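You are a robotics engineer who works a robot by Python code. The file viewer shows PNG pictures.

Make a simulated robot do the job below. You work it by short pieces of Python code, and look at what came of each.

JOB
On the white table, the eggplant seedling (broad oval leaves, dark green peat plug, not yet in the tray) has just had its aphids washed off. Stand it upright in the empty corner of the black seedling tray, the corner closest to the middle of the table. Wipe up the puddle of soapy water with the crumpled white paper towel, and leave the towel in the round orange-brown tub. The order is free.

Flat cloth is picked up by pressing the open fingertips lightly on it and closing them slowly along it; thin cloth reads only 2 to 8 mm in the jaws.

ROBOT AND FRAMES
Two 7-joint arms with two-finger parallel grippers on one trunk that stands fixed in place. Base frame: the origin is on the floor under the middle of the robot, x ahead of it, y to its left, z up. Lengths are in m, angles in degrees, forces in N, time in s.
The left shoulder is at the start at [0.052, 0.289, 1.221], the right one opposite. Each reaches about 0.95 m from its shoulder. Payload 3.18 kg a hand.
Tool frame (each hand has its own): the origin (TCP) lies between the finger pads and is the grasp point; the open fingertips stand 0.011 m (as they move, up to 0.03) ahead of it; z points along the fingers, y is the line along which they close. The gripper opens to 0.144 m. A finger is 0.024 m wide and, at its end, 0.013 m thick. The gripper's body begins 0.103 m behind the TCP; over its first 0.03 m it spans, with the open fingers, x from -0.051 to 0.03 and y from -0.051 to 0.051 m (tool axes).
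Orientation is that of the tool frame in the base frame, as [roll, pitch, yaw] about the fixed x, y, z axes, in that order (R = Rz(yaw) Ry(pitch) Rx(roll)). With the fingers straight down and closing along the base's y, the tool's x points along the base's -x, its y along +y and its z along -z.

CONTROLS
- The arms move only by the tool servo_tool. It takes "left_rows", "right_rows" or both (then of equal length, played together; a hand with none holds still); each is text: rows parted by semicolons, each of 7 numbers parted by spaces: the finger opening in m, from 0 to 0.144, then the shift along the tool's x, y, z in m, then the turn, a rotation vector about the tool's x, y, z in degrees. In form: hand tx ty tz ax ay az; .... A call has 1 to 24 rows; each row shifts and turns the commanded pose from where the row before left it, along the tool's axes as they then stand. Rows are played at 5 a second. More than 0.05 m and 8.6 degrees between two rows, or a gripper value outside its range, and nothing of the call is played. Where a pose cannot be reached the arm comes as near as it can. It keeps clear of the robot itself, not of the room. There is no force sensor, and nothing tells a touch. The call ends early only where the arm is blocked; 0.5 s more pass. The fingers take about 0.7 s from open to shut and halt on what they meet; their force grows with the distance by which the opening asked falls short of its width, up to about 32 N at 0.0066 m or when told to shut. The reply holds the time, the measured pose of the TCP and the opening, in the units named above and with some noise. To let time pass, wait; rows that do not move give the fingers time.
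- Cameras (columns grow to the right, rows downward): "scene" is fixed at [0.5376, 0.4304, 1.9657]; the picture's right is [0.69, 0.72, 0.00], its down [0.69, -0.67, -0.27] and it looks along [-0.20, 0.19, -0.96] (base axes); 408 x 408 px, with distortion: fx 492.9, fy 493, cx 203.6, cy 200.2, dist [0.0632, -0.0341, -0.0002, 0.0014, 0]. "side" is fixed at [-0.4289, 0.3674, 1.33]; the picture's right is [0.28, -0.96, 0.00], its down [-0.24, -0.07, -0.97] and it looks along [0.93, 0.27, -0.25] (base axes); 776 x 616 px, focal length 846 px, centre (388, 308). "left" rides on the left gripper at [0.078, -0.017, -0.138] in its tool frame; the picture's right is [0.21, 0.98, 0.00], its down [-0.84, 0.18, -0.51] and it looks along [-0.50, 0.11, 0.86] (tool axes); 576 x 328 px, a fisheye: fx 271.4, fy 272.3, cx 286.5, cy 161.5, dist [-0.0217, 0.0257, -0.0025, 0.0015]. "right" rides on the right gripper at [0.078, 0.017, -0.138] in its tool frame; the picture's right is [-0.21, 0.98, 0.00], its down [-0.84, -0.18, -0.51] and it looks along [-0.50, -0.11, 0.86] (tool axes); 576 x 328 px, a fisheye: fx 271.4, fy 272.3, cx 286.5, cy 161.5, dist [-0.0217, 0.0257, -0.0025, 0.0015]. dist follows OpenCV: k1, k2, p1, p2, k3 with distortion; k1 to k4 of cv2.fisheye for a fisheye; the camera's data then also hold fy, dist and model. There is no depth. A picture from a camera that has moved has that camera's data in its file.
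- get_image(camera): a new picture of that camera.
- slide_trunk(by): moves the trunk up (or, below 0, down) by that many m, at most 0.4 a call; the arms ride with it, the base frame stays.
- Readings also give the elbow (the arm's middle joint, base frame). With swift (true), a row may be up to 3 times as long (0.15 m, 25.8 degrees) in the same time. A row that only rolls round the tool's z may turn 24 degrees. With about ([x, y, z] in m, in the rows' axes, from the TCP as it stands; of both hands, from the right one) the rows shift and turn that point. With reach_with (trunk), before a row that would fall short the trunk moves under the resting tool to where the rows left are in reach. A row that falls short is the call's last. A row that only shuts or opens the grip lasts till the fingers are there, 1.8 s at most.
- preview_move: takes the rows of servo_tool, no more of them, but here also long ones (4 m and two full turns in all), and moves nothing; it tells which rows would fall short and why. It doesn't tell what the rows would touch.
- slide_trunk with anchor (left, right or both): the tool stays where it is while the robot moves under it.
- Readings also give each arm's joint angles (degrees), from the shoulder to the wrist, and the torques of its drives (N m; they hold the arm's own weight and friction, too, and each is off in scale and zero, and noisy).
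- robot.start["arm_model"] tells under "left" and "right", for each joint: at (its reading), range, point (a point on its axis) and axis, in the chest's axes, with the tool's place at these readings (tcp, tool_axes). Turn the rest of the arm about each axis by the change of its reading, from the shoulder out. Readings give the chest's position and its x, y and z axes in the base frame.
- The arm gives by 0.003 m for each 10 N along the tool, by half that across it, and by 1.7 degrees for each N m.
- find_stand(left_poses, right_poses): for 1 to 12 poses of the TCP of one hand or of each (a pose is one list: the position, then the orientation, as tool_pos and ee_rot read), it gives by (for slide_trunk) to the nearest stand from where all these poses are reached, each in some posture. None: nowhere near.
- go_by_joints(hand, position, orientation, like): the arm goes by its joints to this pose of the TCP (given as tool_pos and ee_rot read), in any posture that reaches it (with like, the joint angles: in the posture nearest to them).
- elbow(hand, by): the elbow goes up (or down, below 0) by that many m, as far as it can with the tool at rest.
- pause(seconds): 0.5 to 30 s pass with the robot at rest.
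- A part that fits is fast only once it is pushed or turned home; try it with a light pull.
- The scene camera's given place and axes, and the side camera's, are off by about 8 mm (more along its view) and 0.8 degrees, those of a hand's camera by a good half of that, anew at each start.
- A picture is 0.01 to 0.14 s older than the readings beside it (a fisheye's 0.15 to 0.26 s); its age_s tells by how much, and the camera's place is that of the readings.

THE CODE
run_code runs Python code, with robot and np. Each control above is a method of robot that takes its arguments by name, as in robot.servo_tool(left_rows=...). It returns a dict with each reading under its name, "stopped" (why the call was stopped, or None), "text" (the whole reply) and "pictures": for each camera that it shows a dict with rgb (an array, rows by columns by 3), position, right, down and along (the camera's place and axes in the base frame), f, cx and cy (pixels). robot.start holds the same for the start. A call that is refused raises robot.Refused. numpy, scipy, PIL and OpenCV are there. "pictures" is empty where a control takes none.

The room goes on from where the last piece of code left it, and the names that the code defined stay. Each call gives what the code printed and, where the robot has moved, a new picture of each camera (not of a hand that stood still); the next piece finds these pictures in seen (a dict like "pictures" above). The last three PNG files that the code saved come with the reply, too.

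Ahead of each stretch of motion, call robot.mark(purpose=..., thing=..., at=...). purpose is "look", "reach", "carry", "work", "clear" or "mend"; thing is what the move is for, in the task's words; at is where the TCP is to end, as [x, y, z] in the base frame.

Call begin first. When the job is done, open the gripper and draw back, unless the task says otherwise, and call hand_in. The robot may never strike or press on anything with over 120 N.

Request:
begin()

```text
The code runs in /workdir/runs/start0.
time_s: 0.0
left_tool_pos: [0.1886, 0.6956, 1.2508]
left_ee_rot: [-179.9, 0.0, -180.0]
left_finger_gap: 0.1441
left_joint angles: [122.2, 14.5, 63.0, 96.9, 11.3, 127.6, 12.2]
left_joint torques: [10.32, -7.44, -8.63, -6.07, -0.01, -0.01, 0.09]
left_elbow: [0.3377, 0.4075, 1.4126]
right_tool_pos: [0.4133, 0.0718, 1.1725]
right_ee_rot: [-180.0, -0.1, 180.0]
right_finger_gap: 0.1436
right_joint angles: [119.0, 0.5, -89.1, 87.6, -98.5, 112.6, -129.0]
right_joint torques: [21.85, 4.95, 10.87, -3.75, 0.09, 0.01, 0.04]
right_elbow: [0.3751, -0.2609, 1.3948]
trunk travel left (down, up): [-0.301, 0.069]
chest position: [0.0321, 0.0008, 1.2218]
chest axes: [[0.9999, 0.0, -0.0114], [0.0, 1.0, 0.0], [0.0114, 0.0, 0.9999]]
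at 0 s; pictures: scene, right, left, side
```

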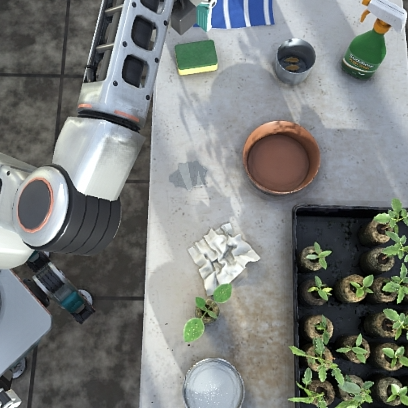

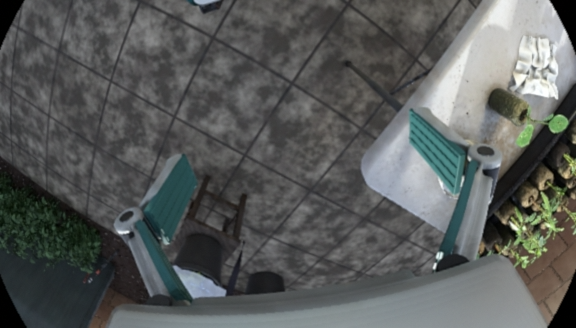

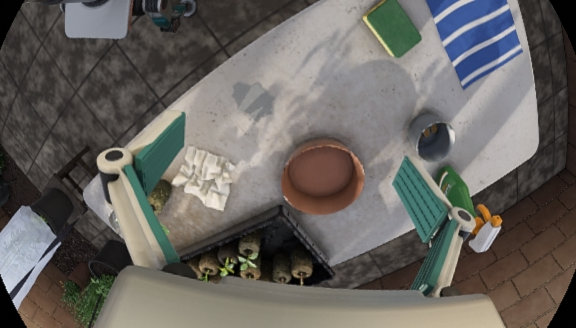

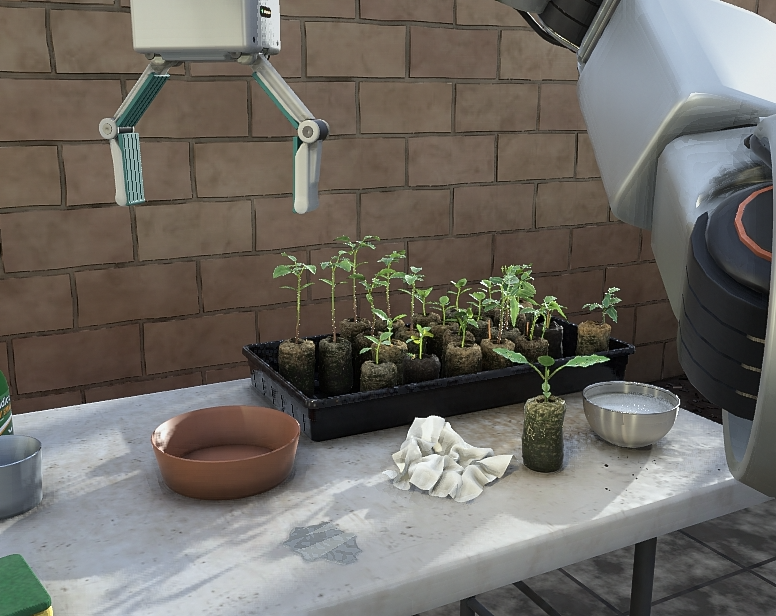

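```python
import cv2, json
from PIL import Image
S=robot.start
print(S.keys())
for k,v in S['pictures'].items():
    print(k,{a:(b if a!='rgb' else b.shape) for a,b in v.items()})
print(S['arm_model'])
def up(p,box,s,name):
    im=Image.fromarray(p['rgb']).crop(box)
    im=im.resize((int(im.width*s),int(im.height*s)),Image.BICUBIC); im.save(name)
P0=S['pictures']
up(P0['scene'],(130,90,408,408),4,'a.png')
up(P0['side'],(230,220,700,580),3,'b.png')
up(P0['left'],(80,50,400,300),4,'c.png')
```

```text
dict_keys(['stopped', 'text', 'time_s', 'left_tool_pos', 'left_ee_rot', 'left_finger_gap', 'left_joint angles', 'left_joint torques', 'left_elbow', 'right_tool_pos', 'right_ee_rot', 'right_finger_gap', 'right_joint angles', 'right_joint torques', 'right_elbow', 'trunk travel left (down, up)', 'chest position', 'chest axes', 'pictures', 'arm_model'])
scene {'position': array([0.5376, 0.4304, 1.9657]), 'right': array([0.6924, 0.7215, 0.    ]), 'down': array([ 0.6947, -0.6666, -0.2703]), 'along': array([-0.195 ,  0.1871, -0.9628]), 'f': 492.9, 'cx': 203.6, 'cy': 200.2, 'fy': 493.0, 'dist': array([ 0.0632, -0.0341, -0.0002,  0.0014,  0.    ]), 'model': 'radial', 'age_s': 0.024, 'rgb': (408, 408, 3)}
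right {'position': array([0.3352, 0.0904, 1.3109]), 'right': array([2.099e-01, 9.777e-01, 5.000e-04]), 'down': array([ 0.8431, -0.1813,  0.5062]), 'along': array([ 0.4951, -0.1057, -0.8623]), 'f': 271.4, 'cx': 286.5, 'cy': 161.5, 'fy': 272.3, 'dist': array([-0.0217,  0.0257, -0.0025,  0.0015]), 'model': 'fisheye', 'age_s': 0.233, 'rgb': (328, 576, 3)}
left {'position': array([0.1096, 0.6769, 1.3883]), 'right': array([-0.2096,  0.9778,  0.0011]), 'down': array([0.8427, 0.18  , 0.5074]), 'along': array([ 0.496 ,  0.1073, -0.8617]), 'f': 271.4, 'cx': 286.5, 'cy': 161.5, 'fy': 272.3, 'dist': array([-0.0217,  0.0257, -0.0025,  0.0015]), 'model': 'fisheye', 'age_s': 0.201, 'rgb': (328, 576, 3)}
side {'position': array([-0.4289,  0.3674,  1.33  ]), 'right': array([ 0.2837, -0.9589,  0.    ]), 'down': array([-0.2413, -0.0714, -0.9678]), 'along': array([ 0.9281,  0.2746, -0.2516]), 'f': 846.2, 'cx': 388.0, 'cy': 308.0, 'age_s': 0.015, 'rgb': (616, 776, 3)}
{'left': {'at': [122.24, 14.47, 62.98, 96.88, 11.28, 127.64, 12.17], 'range': [[-66.0, 170.0], [-23.0, 147.0], [-147.0, 147.0], [2.0, 144.0], [-164.0, 164.0], [-164.0, 164.0], [-172.0, 172.0]], 'point': [[0.02, 0.2156, 0.0], [0.02, 0.2886, 0.0], [0.1095, 0.3159, 0.0564], [0.3047, 0.4065, 0.1963], [0.272, 0.5063, 0.2351], [0.1519, 0.6952, 0.2811], [0.1525, 0.6952, 0.2261]], 'axis': [[0.0, -1.0, 0.0], [-0.5335, 0.0, 0.8458], [-0.819, -0.2498, -0.5166], [-0.3793, -0.4399, 0.814], [0.5257, -0.8264, -0.2017], [-0.1881, -0.8464, 0.4981], [-0.0113, 0.0001, 0.9999]], 'slides': [False, False, False, False, False, False, False], 'tcp': [0.1547, 0.6951, 0.0302], 'tool_axes': [[-0.9999, -0.0001, -0.0113], [-0.0001, 1.0, -0.0001], [0.0113, -0.0001, -0.9999]]}, 'right': {'at': [118.96, 0.53, -89.07, 87.63, -98.53, 112.62, -128.98], 'range':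 [[-66.0, 170.0], [-23.0, 147.0], [-147.0, 147.0], [2.0, 144.0], [-164.0, 164.0], [-164.0, 164.0], [-172.0, 172.0]], 'point': [[0.02, -0.2156, 0.0], [0.02, -0.2886, 0.0], [0.1156, -0.2896, 0.0529], [0.3385, -0.2607, 0.1768], [0.3698, -0.1549, 0.1961], [0.3781, 0.0732, 0.205], [0.3786, 0.0732, 0.15]], 'axis': [[0.0, -1.0, 0.0], [0.4842, 0.0, -0.8749], [0.8749, -0.0093, 0.4842], [-0.4843, -0.0163, 0.8747], [0.0365, 0.9986, 0.0388], [-0.6681, 0.545, -0.5066], [0.0098, 0.0003, -1.0]], 'slides': [False, False, False, False, False, False, False], 'tcp': [0.3806, 0.0733, -0.046], 'tool_axes': [[-1.0, 0.0003, -0.0098], [0.0003, 1.0, 0.0003], [0.0098, 0.0003, -1.0]]}}
at 0 s; pictures: a.png, b.png, c.png
```

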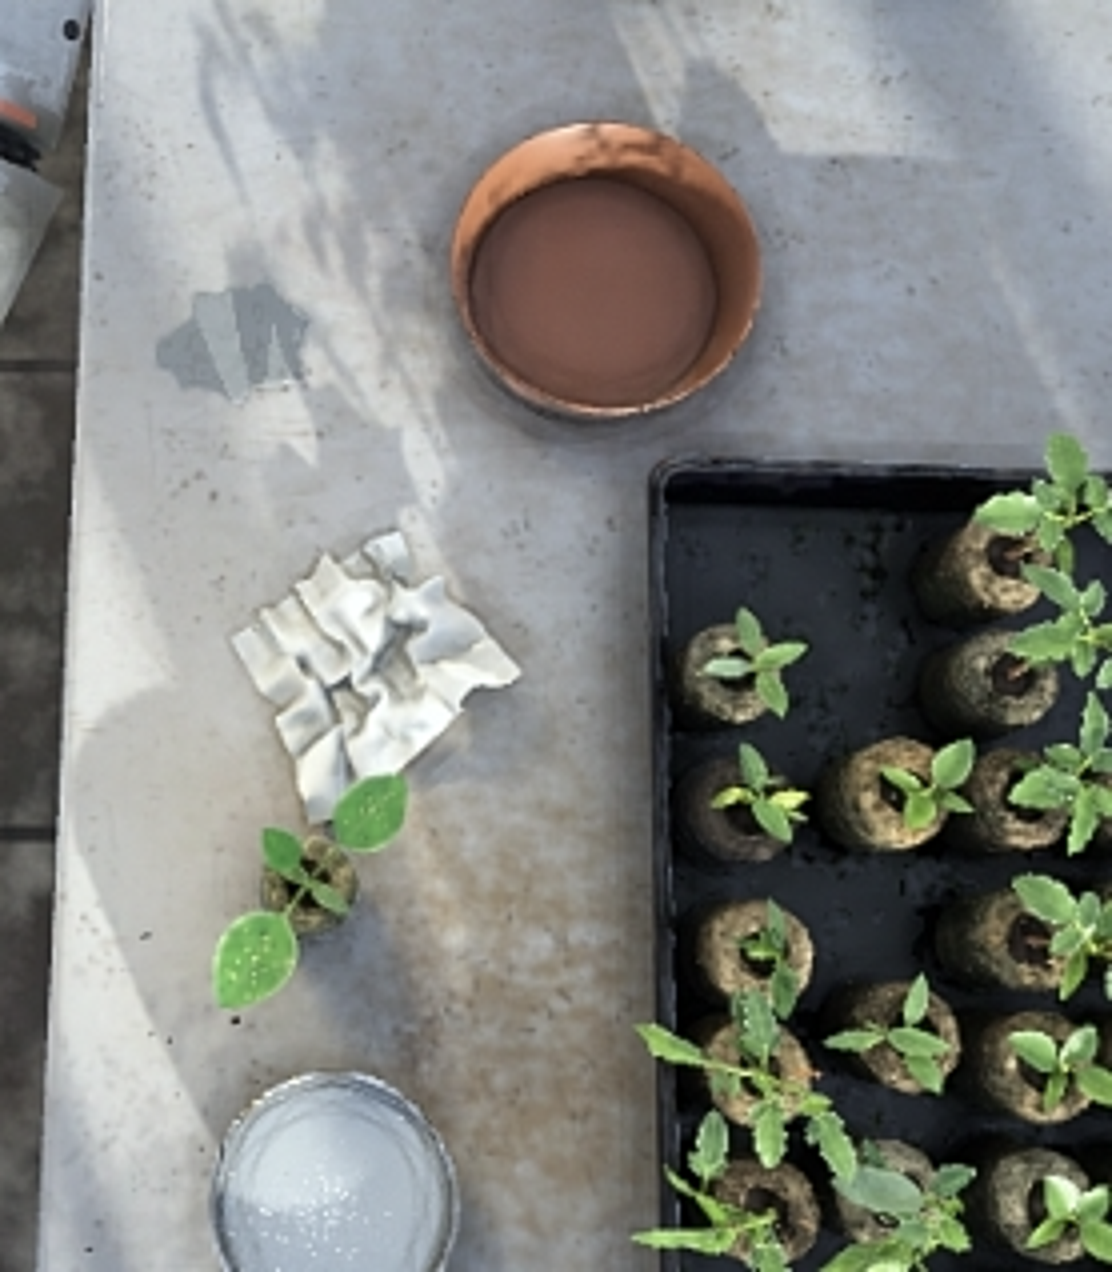

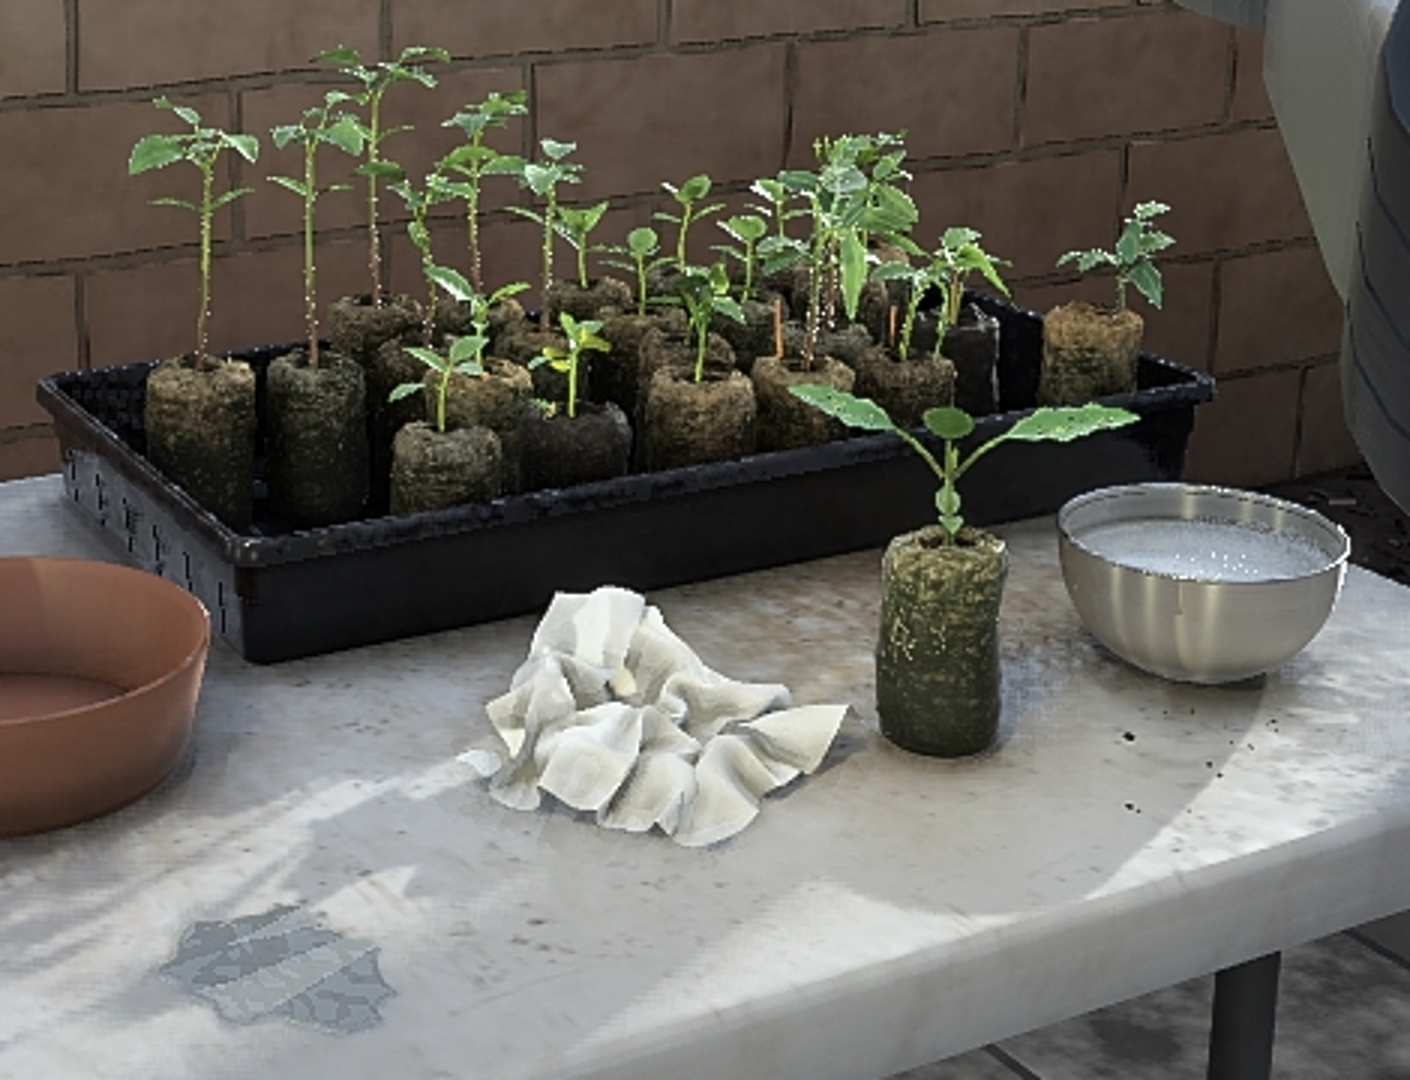

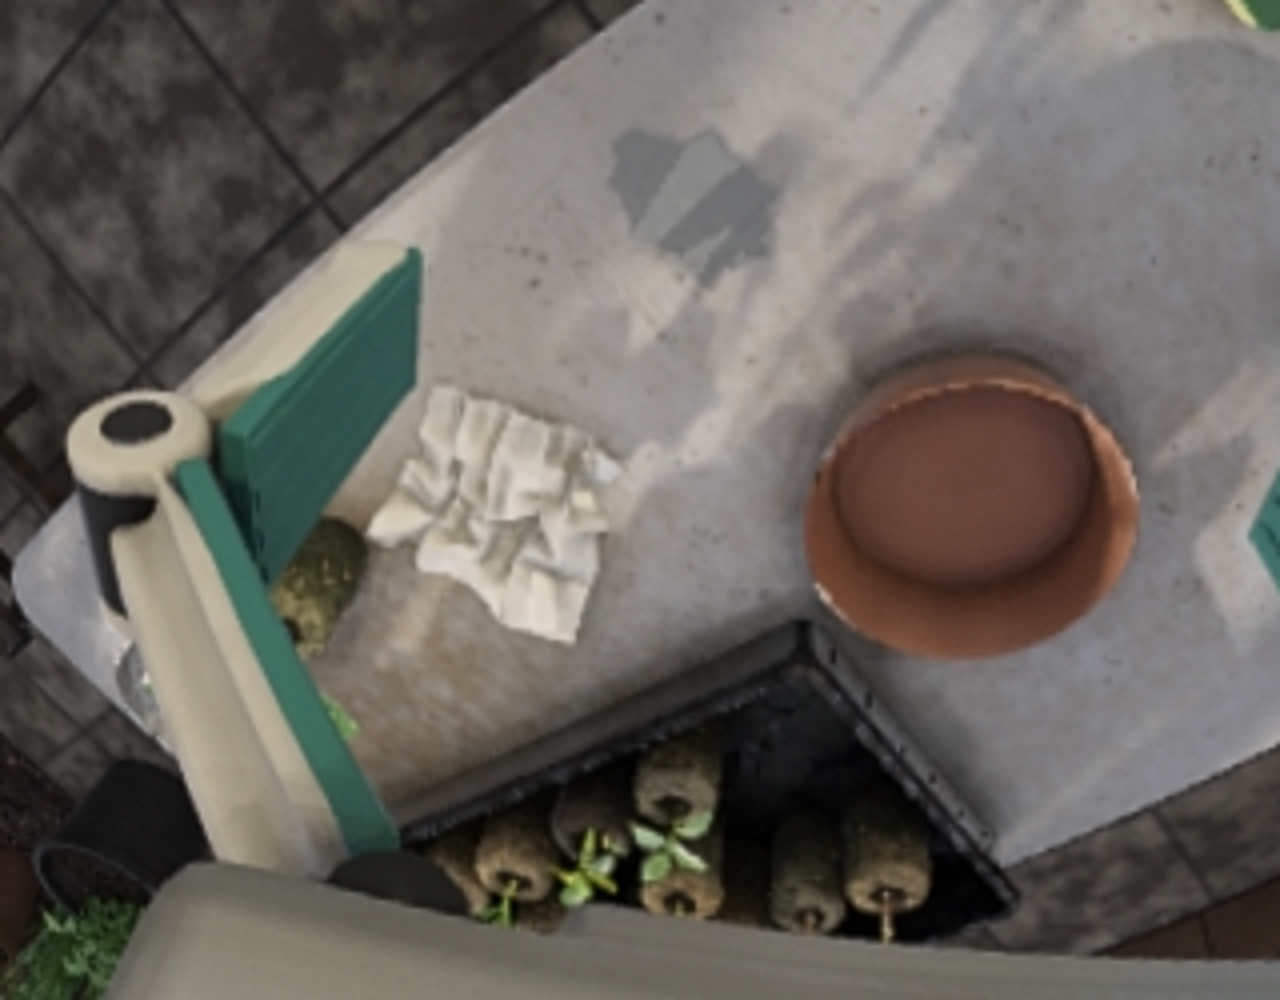

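```python
from scipy.spatial.transform import Rotation as Rot
from scipy.optimize import least_squares
def Kof(p): return np.array([[p['f'],0,p['cx']],[0,p.get('fy',p['f']),p['cy']],[0,0,1.]])
def Rof(p): return np.array([p['right'],p['down'],p['along']]).T
def ray(p,uv):
    uv=np.array(uv,float).reshape(1,1,2); K=Kof(p)
    m=p.get('model')
    if m=='fisheye': n=cv2.fisheye.undistortPoints(uv,K,np.array(p['dist']))[0,0]
    elif m=='radial': n=cv2.undistortPoints(uv,K,np.array(p['dist']))[0,0]
    else: n=(uv[0,0]-K[:2,2])/K[0,0]
    d=Rof(p)@np.array([n[0],n[1],1]); return np.array(p['position']),d/np.linalg.norm(d)
def proj(p,X):
    X=np.array(X,float).reshape(-1,3); c=(X-p['position'])@Rof(p); K=Kof(p); m=p.get('model')
    if m=='fisheye':
        r=np.hypot(c[:,0],c[:,1]); th=np.arctan2(r,c[:,2]); k=p['dist']
        td=th*(1+k[0]*th**2+k[1]*th**4+k[2]*th**6+k[3]*th**8)
        n=c[:,:2]*(td/np.maximum(r,1e-9))[:,None]
        return n*np.array([K[0,0],K[1,1]])+K[:2,2]
    d=np.array(p['dist']) if m=='radial' else np.zeros(5)
    return cv2.projectPoints(c,np.zeros(3),np.zeros(3),K,d)[0][:,0]
def tri(*obs):
    A=np.zeros((3,3));b=np.zeros(3);L=[]
    for p,uv in obs:
        o,d=ray(p,uv);M=np.eye(3)-np.outer(d,d);A+=M;b+=M@o;L.append((o,M))
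    X=np.linalg.solve(A,b); return X.round(4),[round(float(np.linalg.norm(M@(X-o))),4) for o,M in L]
def onz(p,uv,z):
    o,d=ray(p,uv); return (o+d*(z-o[2])/d[2]).round(4)
sc=lambda x,y:(130+(x+.5)/4-.5,90+(y+.5)/4-.5)
sd=lambda x,y:(230+(x+.5)/3-.5,220+(y+.5)/3-.5)
lf=lambda x,y:(80+(x+.5)/4-.5,50+(y+.5)/4-.5)
C,D,L,Rr=P0['scene'],P0['side'],P0['left'],P0['right']
print('puddle c',tri((C,sc(238,340)),(D,sd(280,968)),(L,lf(697,203))))
print('towel corner near seedling',tri((C,sc(313,820)),(D,sd(848,706)),(L,lf(368,535))))
print('towel corner near tray',tri((C,sc(520,675)),(D,sd(556,594)),(L,lf(573,641))))
print('tray corner top',tri((C,sc(660,465)),(D,sd(240,545)),(L,lf(806,655))))
print('plug top',tri((C,sc(312,885)),(D,sd(946,540)),(L,lf(295,635))))
print('big leaf tip1',tri((C,sc(402,775)),(D,sd(790,390))))
print('big leaf tip2',tri((C,sc(222,1005)),(D,sd(1140,418))))
print('plug 1 top',tri((C,sc(730,672)),(D,sd(443,432)),(L,lf(675,803))))
print('speck',tri((C,sc(236,1020)),(D,sd(1129,737))))
up(P0['right'],(400,0,576,250),5,'a.png')
up(P0['scene'],(0,0,408,408),3,'b.png')
up(P0['left'],(0,0,576,328),2.5,'c.png')
```

```text
puddle c (array([0.2643, 0.6476, 0.9058]), [0.0096, 0.0102, 0.0072])
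towel corner near seedling (array([0.483 , 0.4932, 0.9206]), [0.0061, 0.0073, 0.0047])
towel corner near tray (array([0.5065, 0.6191, 0.9452]), [0.0079, 0.0103, 0.0059])
tray corner top (array([0.4787, 0.7454, 0.9613]), [0.0097, 0.0095, 0.0011])
plug top (array([0.5103, 0.4664, 0.9823]), [0.008, 0.0118, 0.008])
big leaf tip1 (array([0.5012, 0.5255, 1.0382]), [0.0094, 0.0094])
big leaf tip2 (array([0.5167, 0.3949, 1.033 ]), [0.0092, 0.0092])
plug 1 top (array([0.5783, 0.6886, 0.9856]), [0.007, 0.0099, 0.0058])
speck (array([0.524 , 0.3911, 0.8996]), [0.0095, 0.0095])
at 0 s; pictures: a.png, b.png, c.png
```

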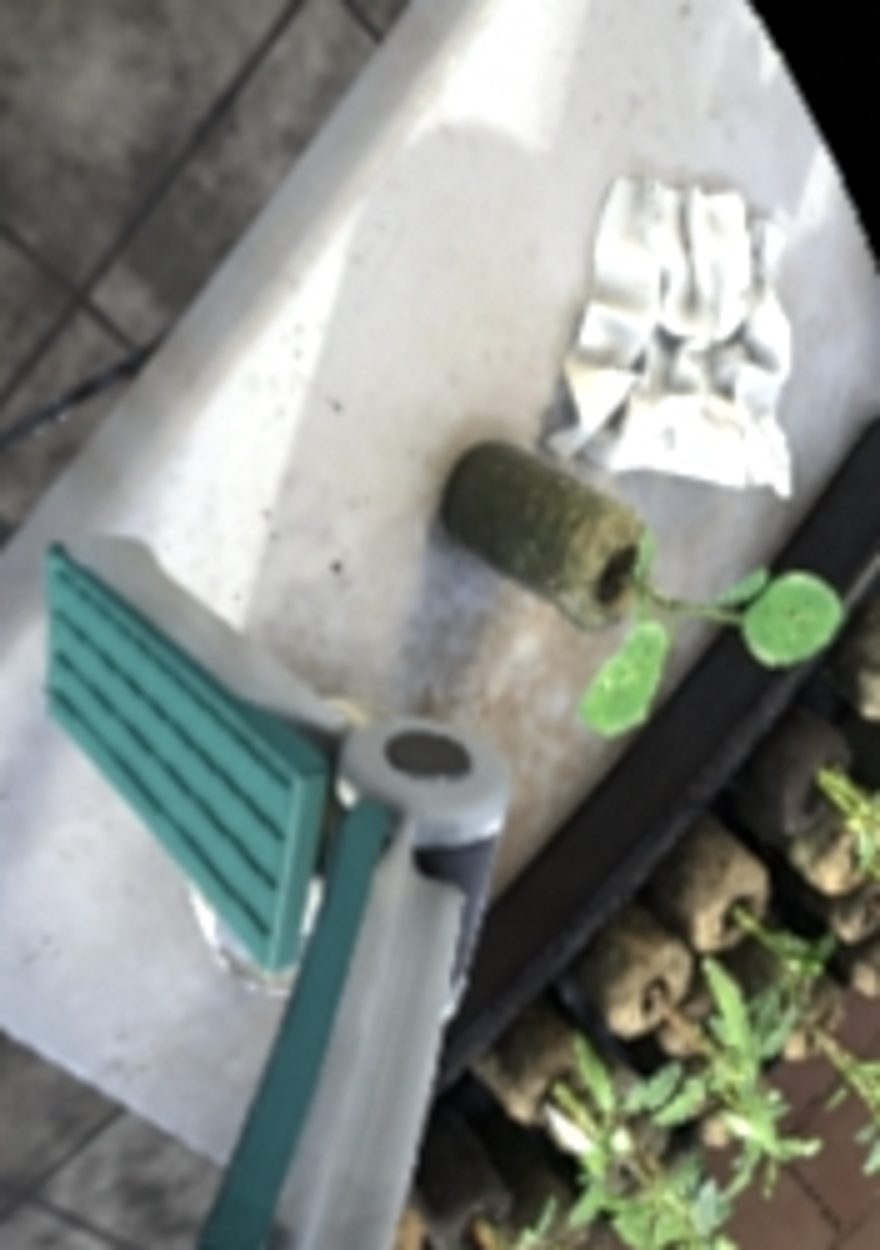

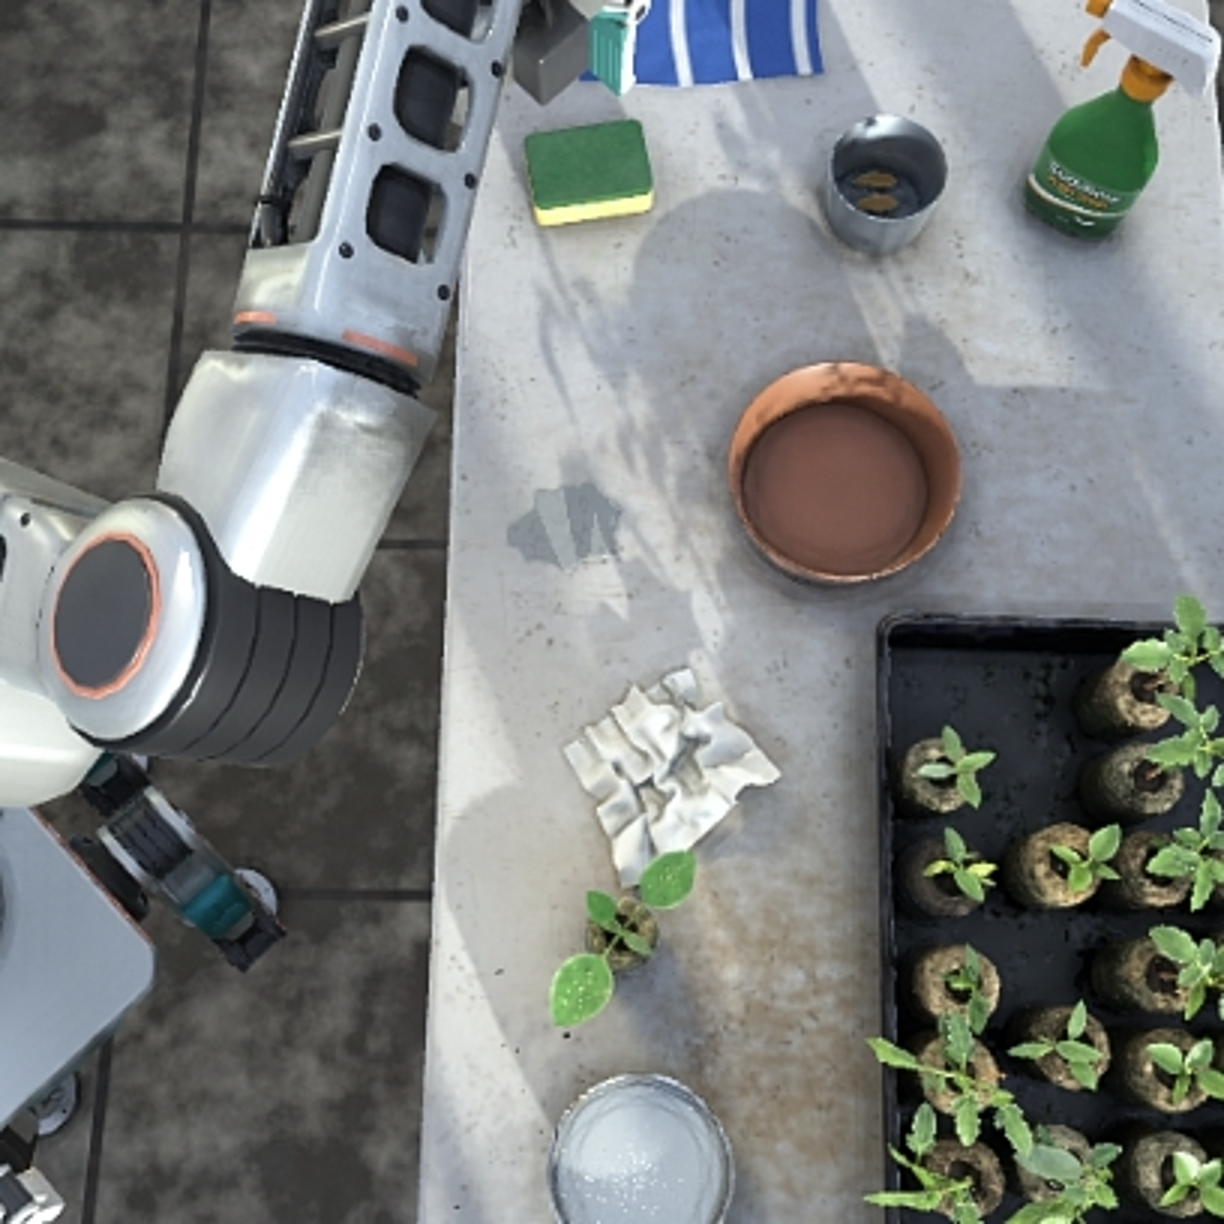

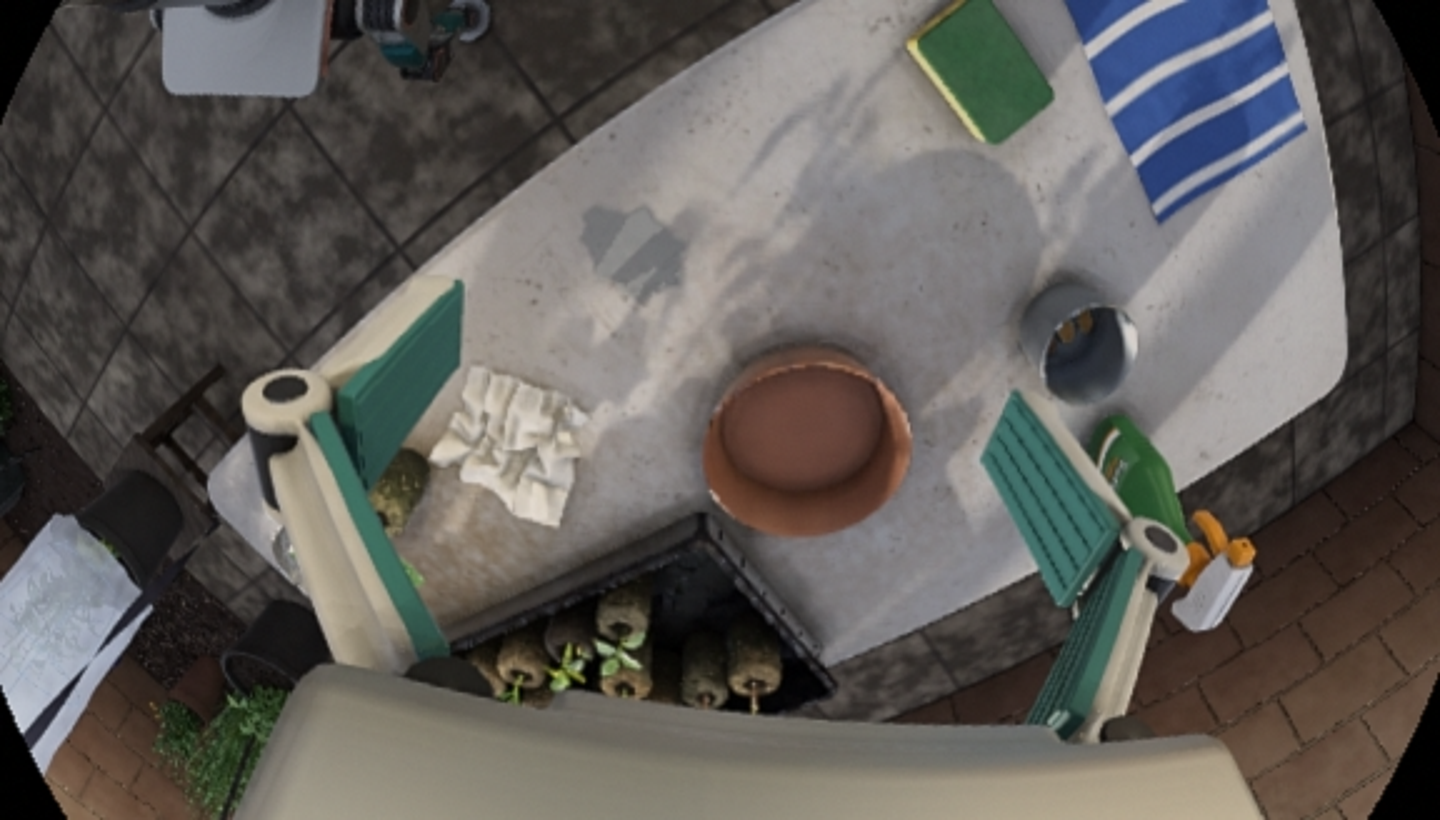

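```python
def avg(cam,n=6):
    ps=[robot.get_image(camera=cam)['pictures'][cam] for _ in range(n)]
    p=dict(ps[0]); p['rgb']=np.mean([q['rgb'].astype(float) for q in ps],0).round().astype(np.uint8)
    for k in('position','right','down','along'): p[k]=np.mean([q[k] for q in ps],0)
    return p
A0={c:avg(c) for c in('scene','side','left','right')}
for c in A0: print(c,A0[c]['position'],A0[c]['along'])
from PIL import ImageDraw
def upg(p,box,s,name,step=10,pts=None,gain=1,gamma=1):
    a=(255*np.clip(p['rgb']/255.*gain,0,1)**gamma).astype(np.uint8)
    im=Image.fromarray(a).crop(box); im=im.resize((int(im.width*s),int(im.height*s)),Image.BICUBIC)
    d=ImageDraw.Draw(im)
    f=lambda u,v:((u-box[0]+.5)*s,(v-box[1]+.5)*s)
    for u in range(-(-box[0]//step)*step,box[2],step):
        x,_=f(u,0); d.line([x,0,x,6],fill=(255,255,0)); d.text((x+2,6),str(u),fill=(255,255,0))
    for v in range(-(-box[1]//step)*step,box[3],step):
        _,y=f(0,v); d.line([0,y,6,y],fill=(255,255,0)); d.text((8,y-5),str(v),fill=(255,255,0))
    if pts is not None:
        for u,v in pts:
            x,y=f(u,v); d.ellipse([x-2,y-2,x+2,y+2],outline=(255,0,0))
    im.save(name)
T=np.array(S['left_tool_pos'])
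tips=[T+[sx*.012,sy*w,-.011] for sx in(-1,1) for sy in(-1,1) for w in(.072,.085)]
upg(A0['side'],(80,0,350,230),5,'a.png',20,proj(A0['side'],tips))
upg(A0['scene'],(160,0,290,90),9,'b.png',10,proj(A0['scene'],tips))
upg(A0['left'],(80,80,500,290),3,'c.png',20,proj(A0['left'],tips))
print(proj(A0['side'],tips),proj(A0['scene'],tips),proj(A0['left'],tips))
```

```text
scene [0.5376 0.4304 1.9657] [-0.195   0.1871 -0.9628]
side [-0.4289  0.3674  1.33  ] [ 0.9281  0.2746 -0.2516]
left [0.1096 0.6769 1.3883] [ 0.496   0.1073 -0.8617]
right [0.3352 0.0904 1.3109] [ 0.4951 -0.1057 -0.8623]
[[292.54276811 208.39007829]
 [308.21218847 209.04993076]
 [129.74754116 201.53463438]
 [115.95834129 200.95395958]
 [304.18904689 204.43050578]
 [319.40211464 205.04756173]
 [145.81000255 198.00650681]
 [132.36756432 197.46126922]] [[135.71758259  87.50939194]
 [129.73798122  92.52029518]
 [199.70324972  33.60915254]
 [205.29543922  28.87578044]
 [145.62435765  97.2351504 ]
 [139.64373732 102.30091444]
 [209.63213672  42.76262007]
 [215.22740597  37.98027594]] [[178.45578474 114.94742182]
 [159.73814988 111.90139873]
 [397.69192867 157.66247654]
 [413.17836678 161.17639142]
 [177.52539562 148.84740911]
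 [159.86308919 145.48328107]
 [384.50396659 186.50758865]
 [399.61645949 189.13052604]]
at 0 s; pictures: a.png, b.png, c.png
```

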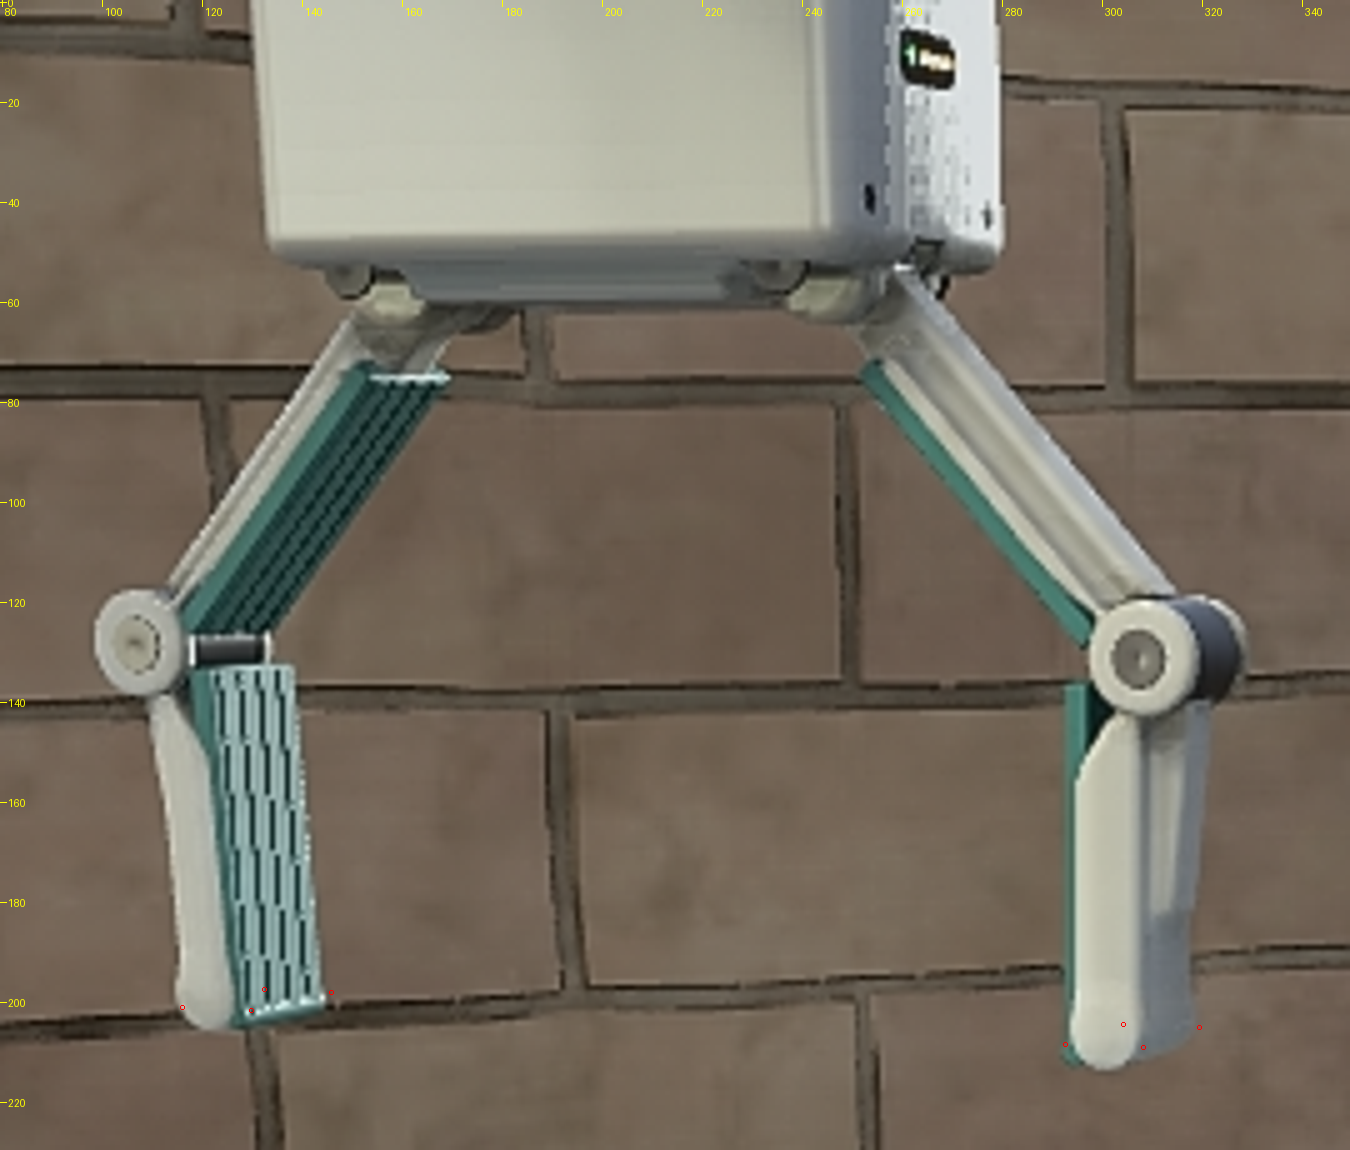

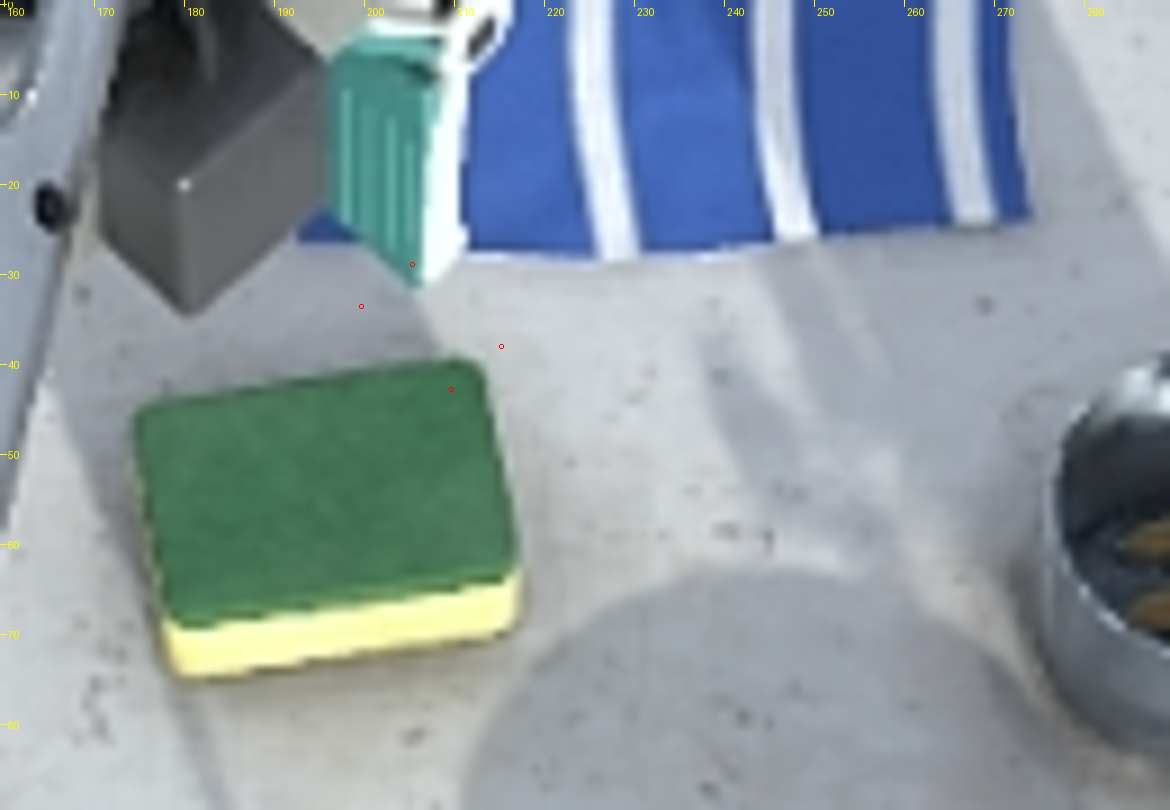

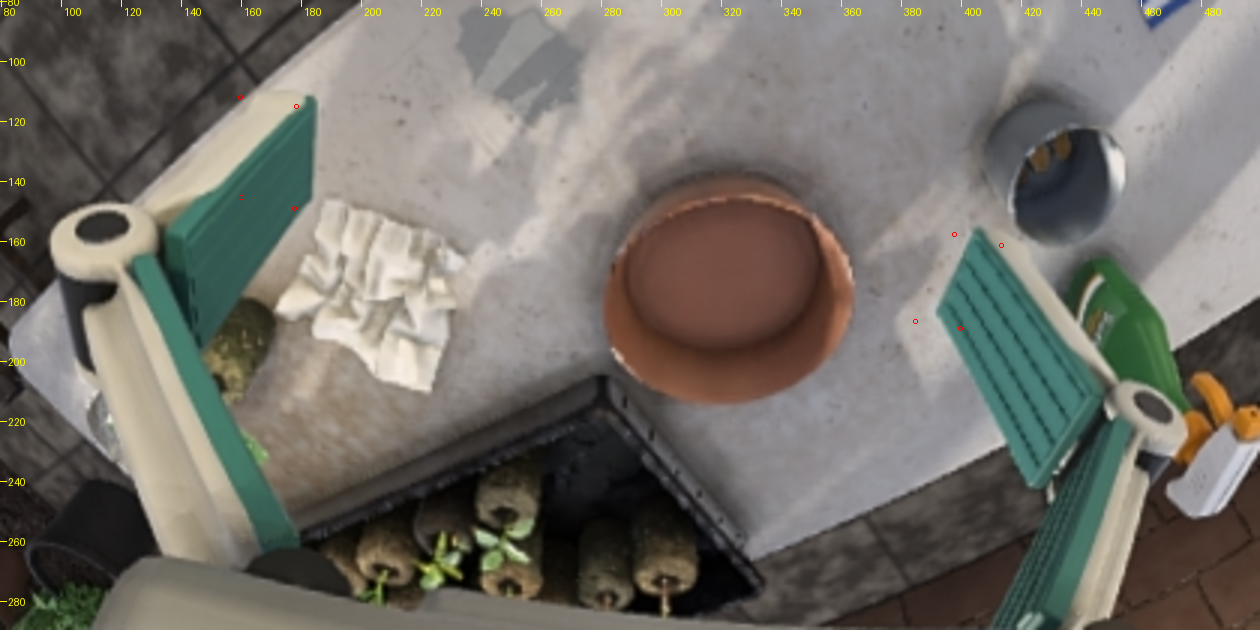

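```python
upg(A0['scene'],(150,140,310,360),6,'a.png',10)
upg(A0['side'],(260,390,660,590),3.6,'b.png',20)
upg(A0['left'],(160,70,340,270),6,'c.png',10)
```

```text
at 0 s; pictures: a.png, b.png, c.png
```

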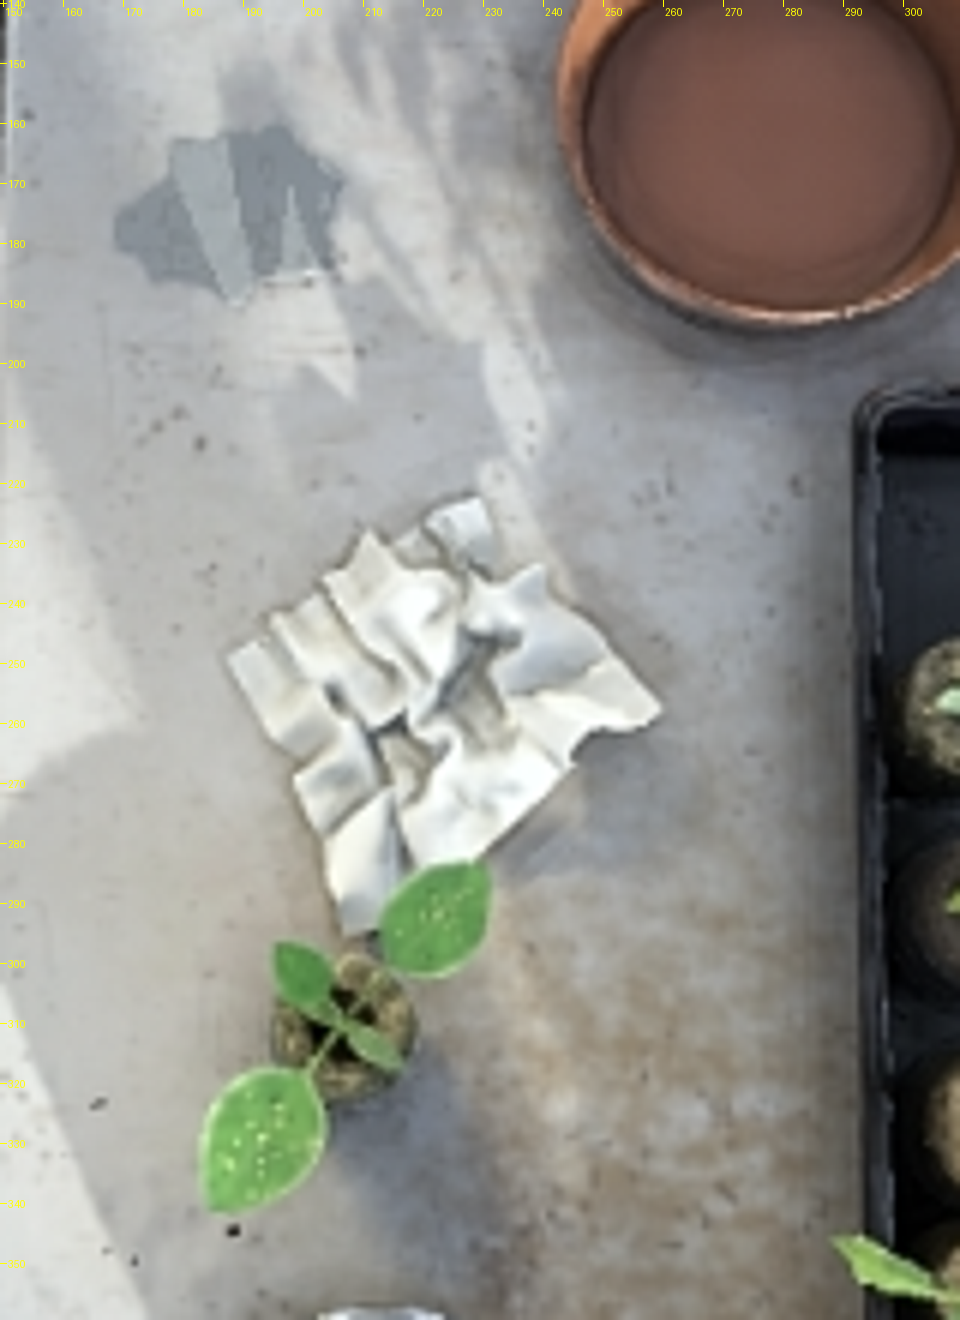

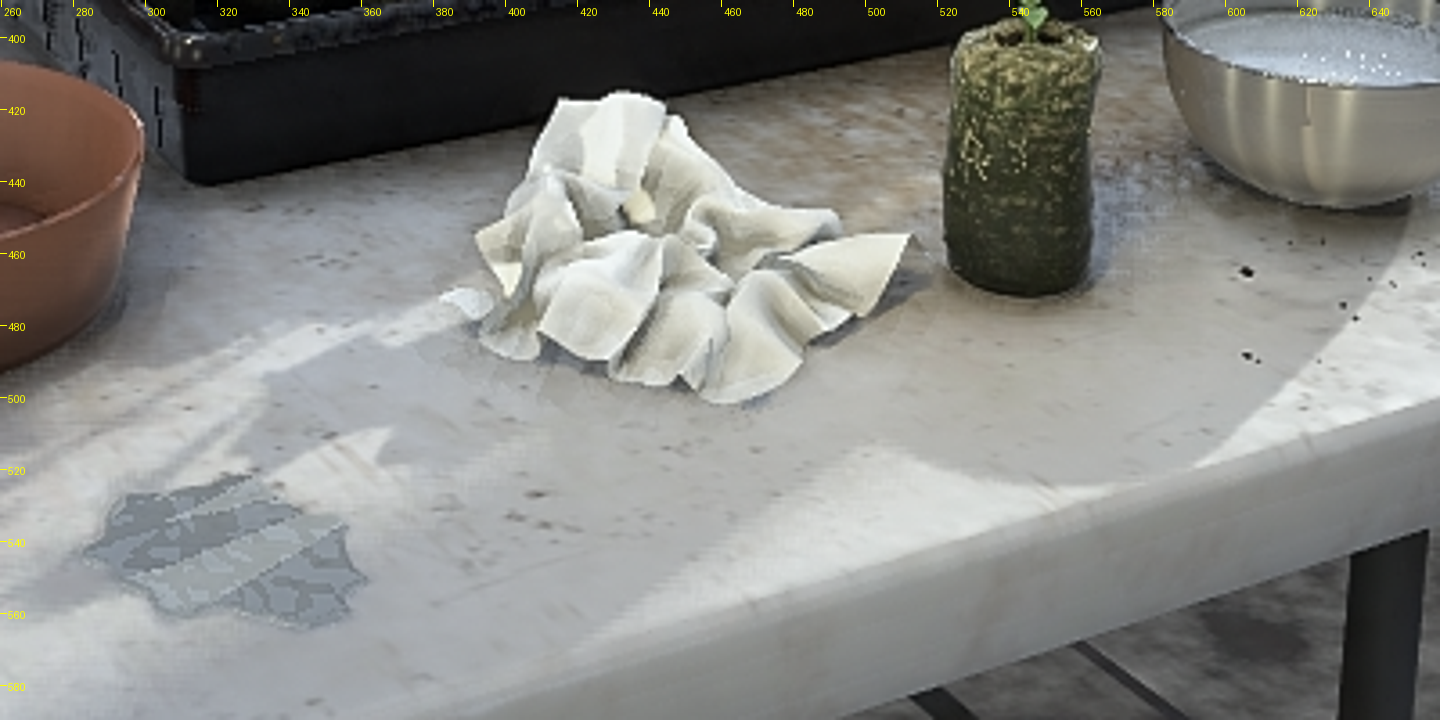

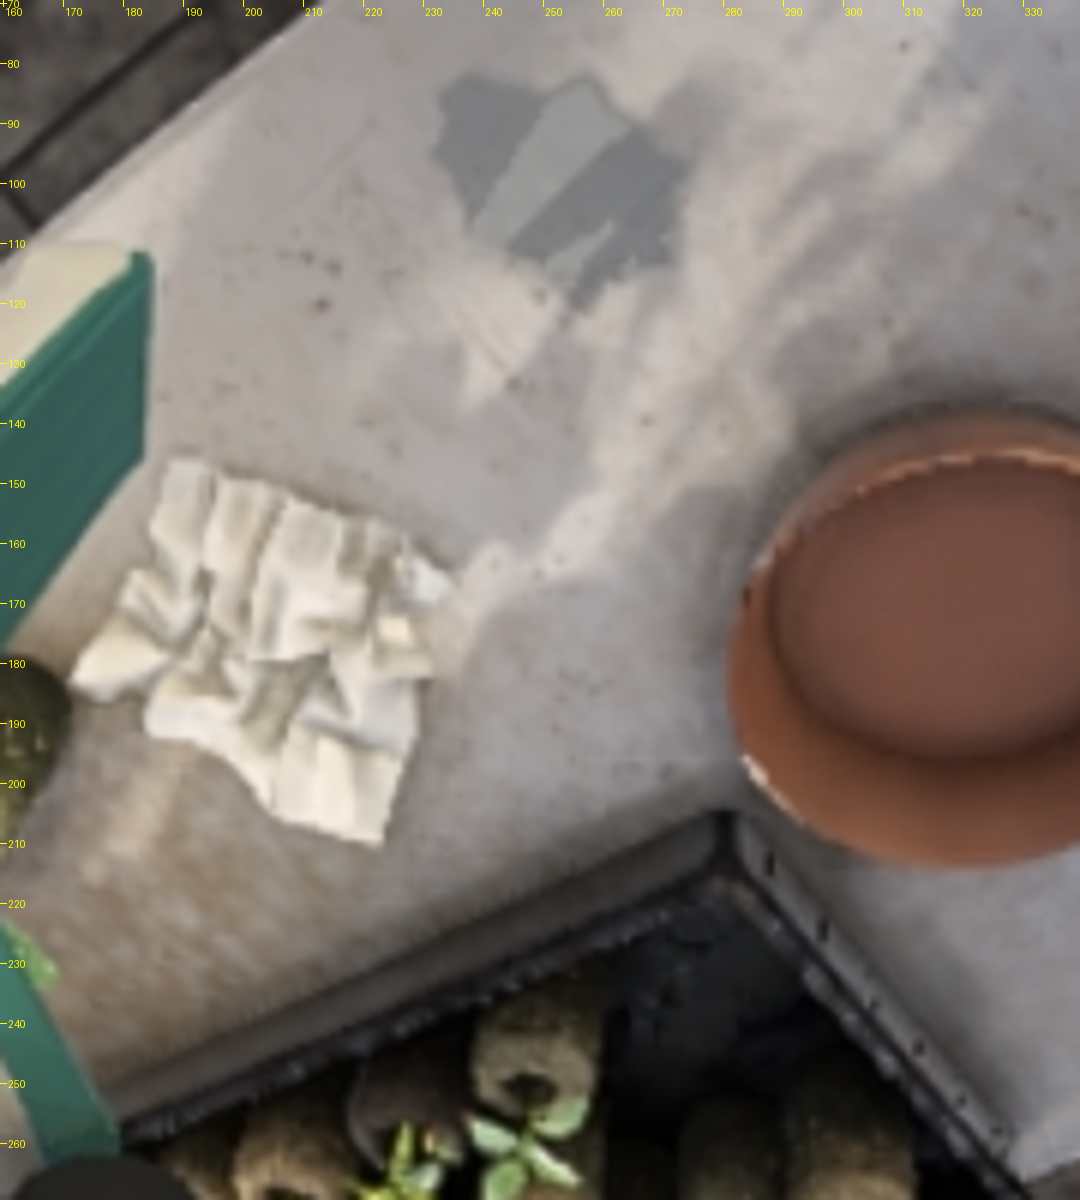

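```python
upg(A0['right'],(400,20,576,200),7,'a.png',10)
upg(A0['left'],(340,0,560,170),6,'b.png',10)
upg(A0['side'],(0,320,400,616),3.5,'c.png',20,gamma=.8)
```

```text
at 0 s; pictures: a.png, b.png, c.png
```

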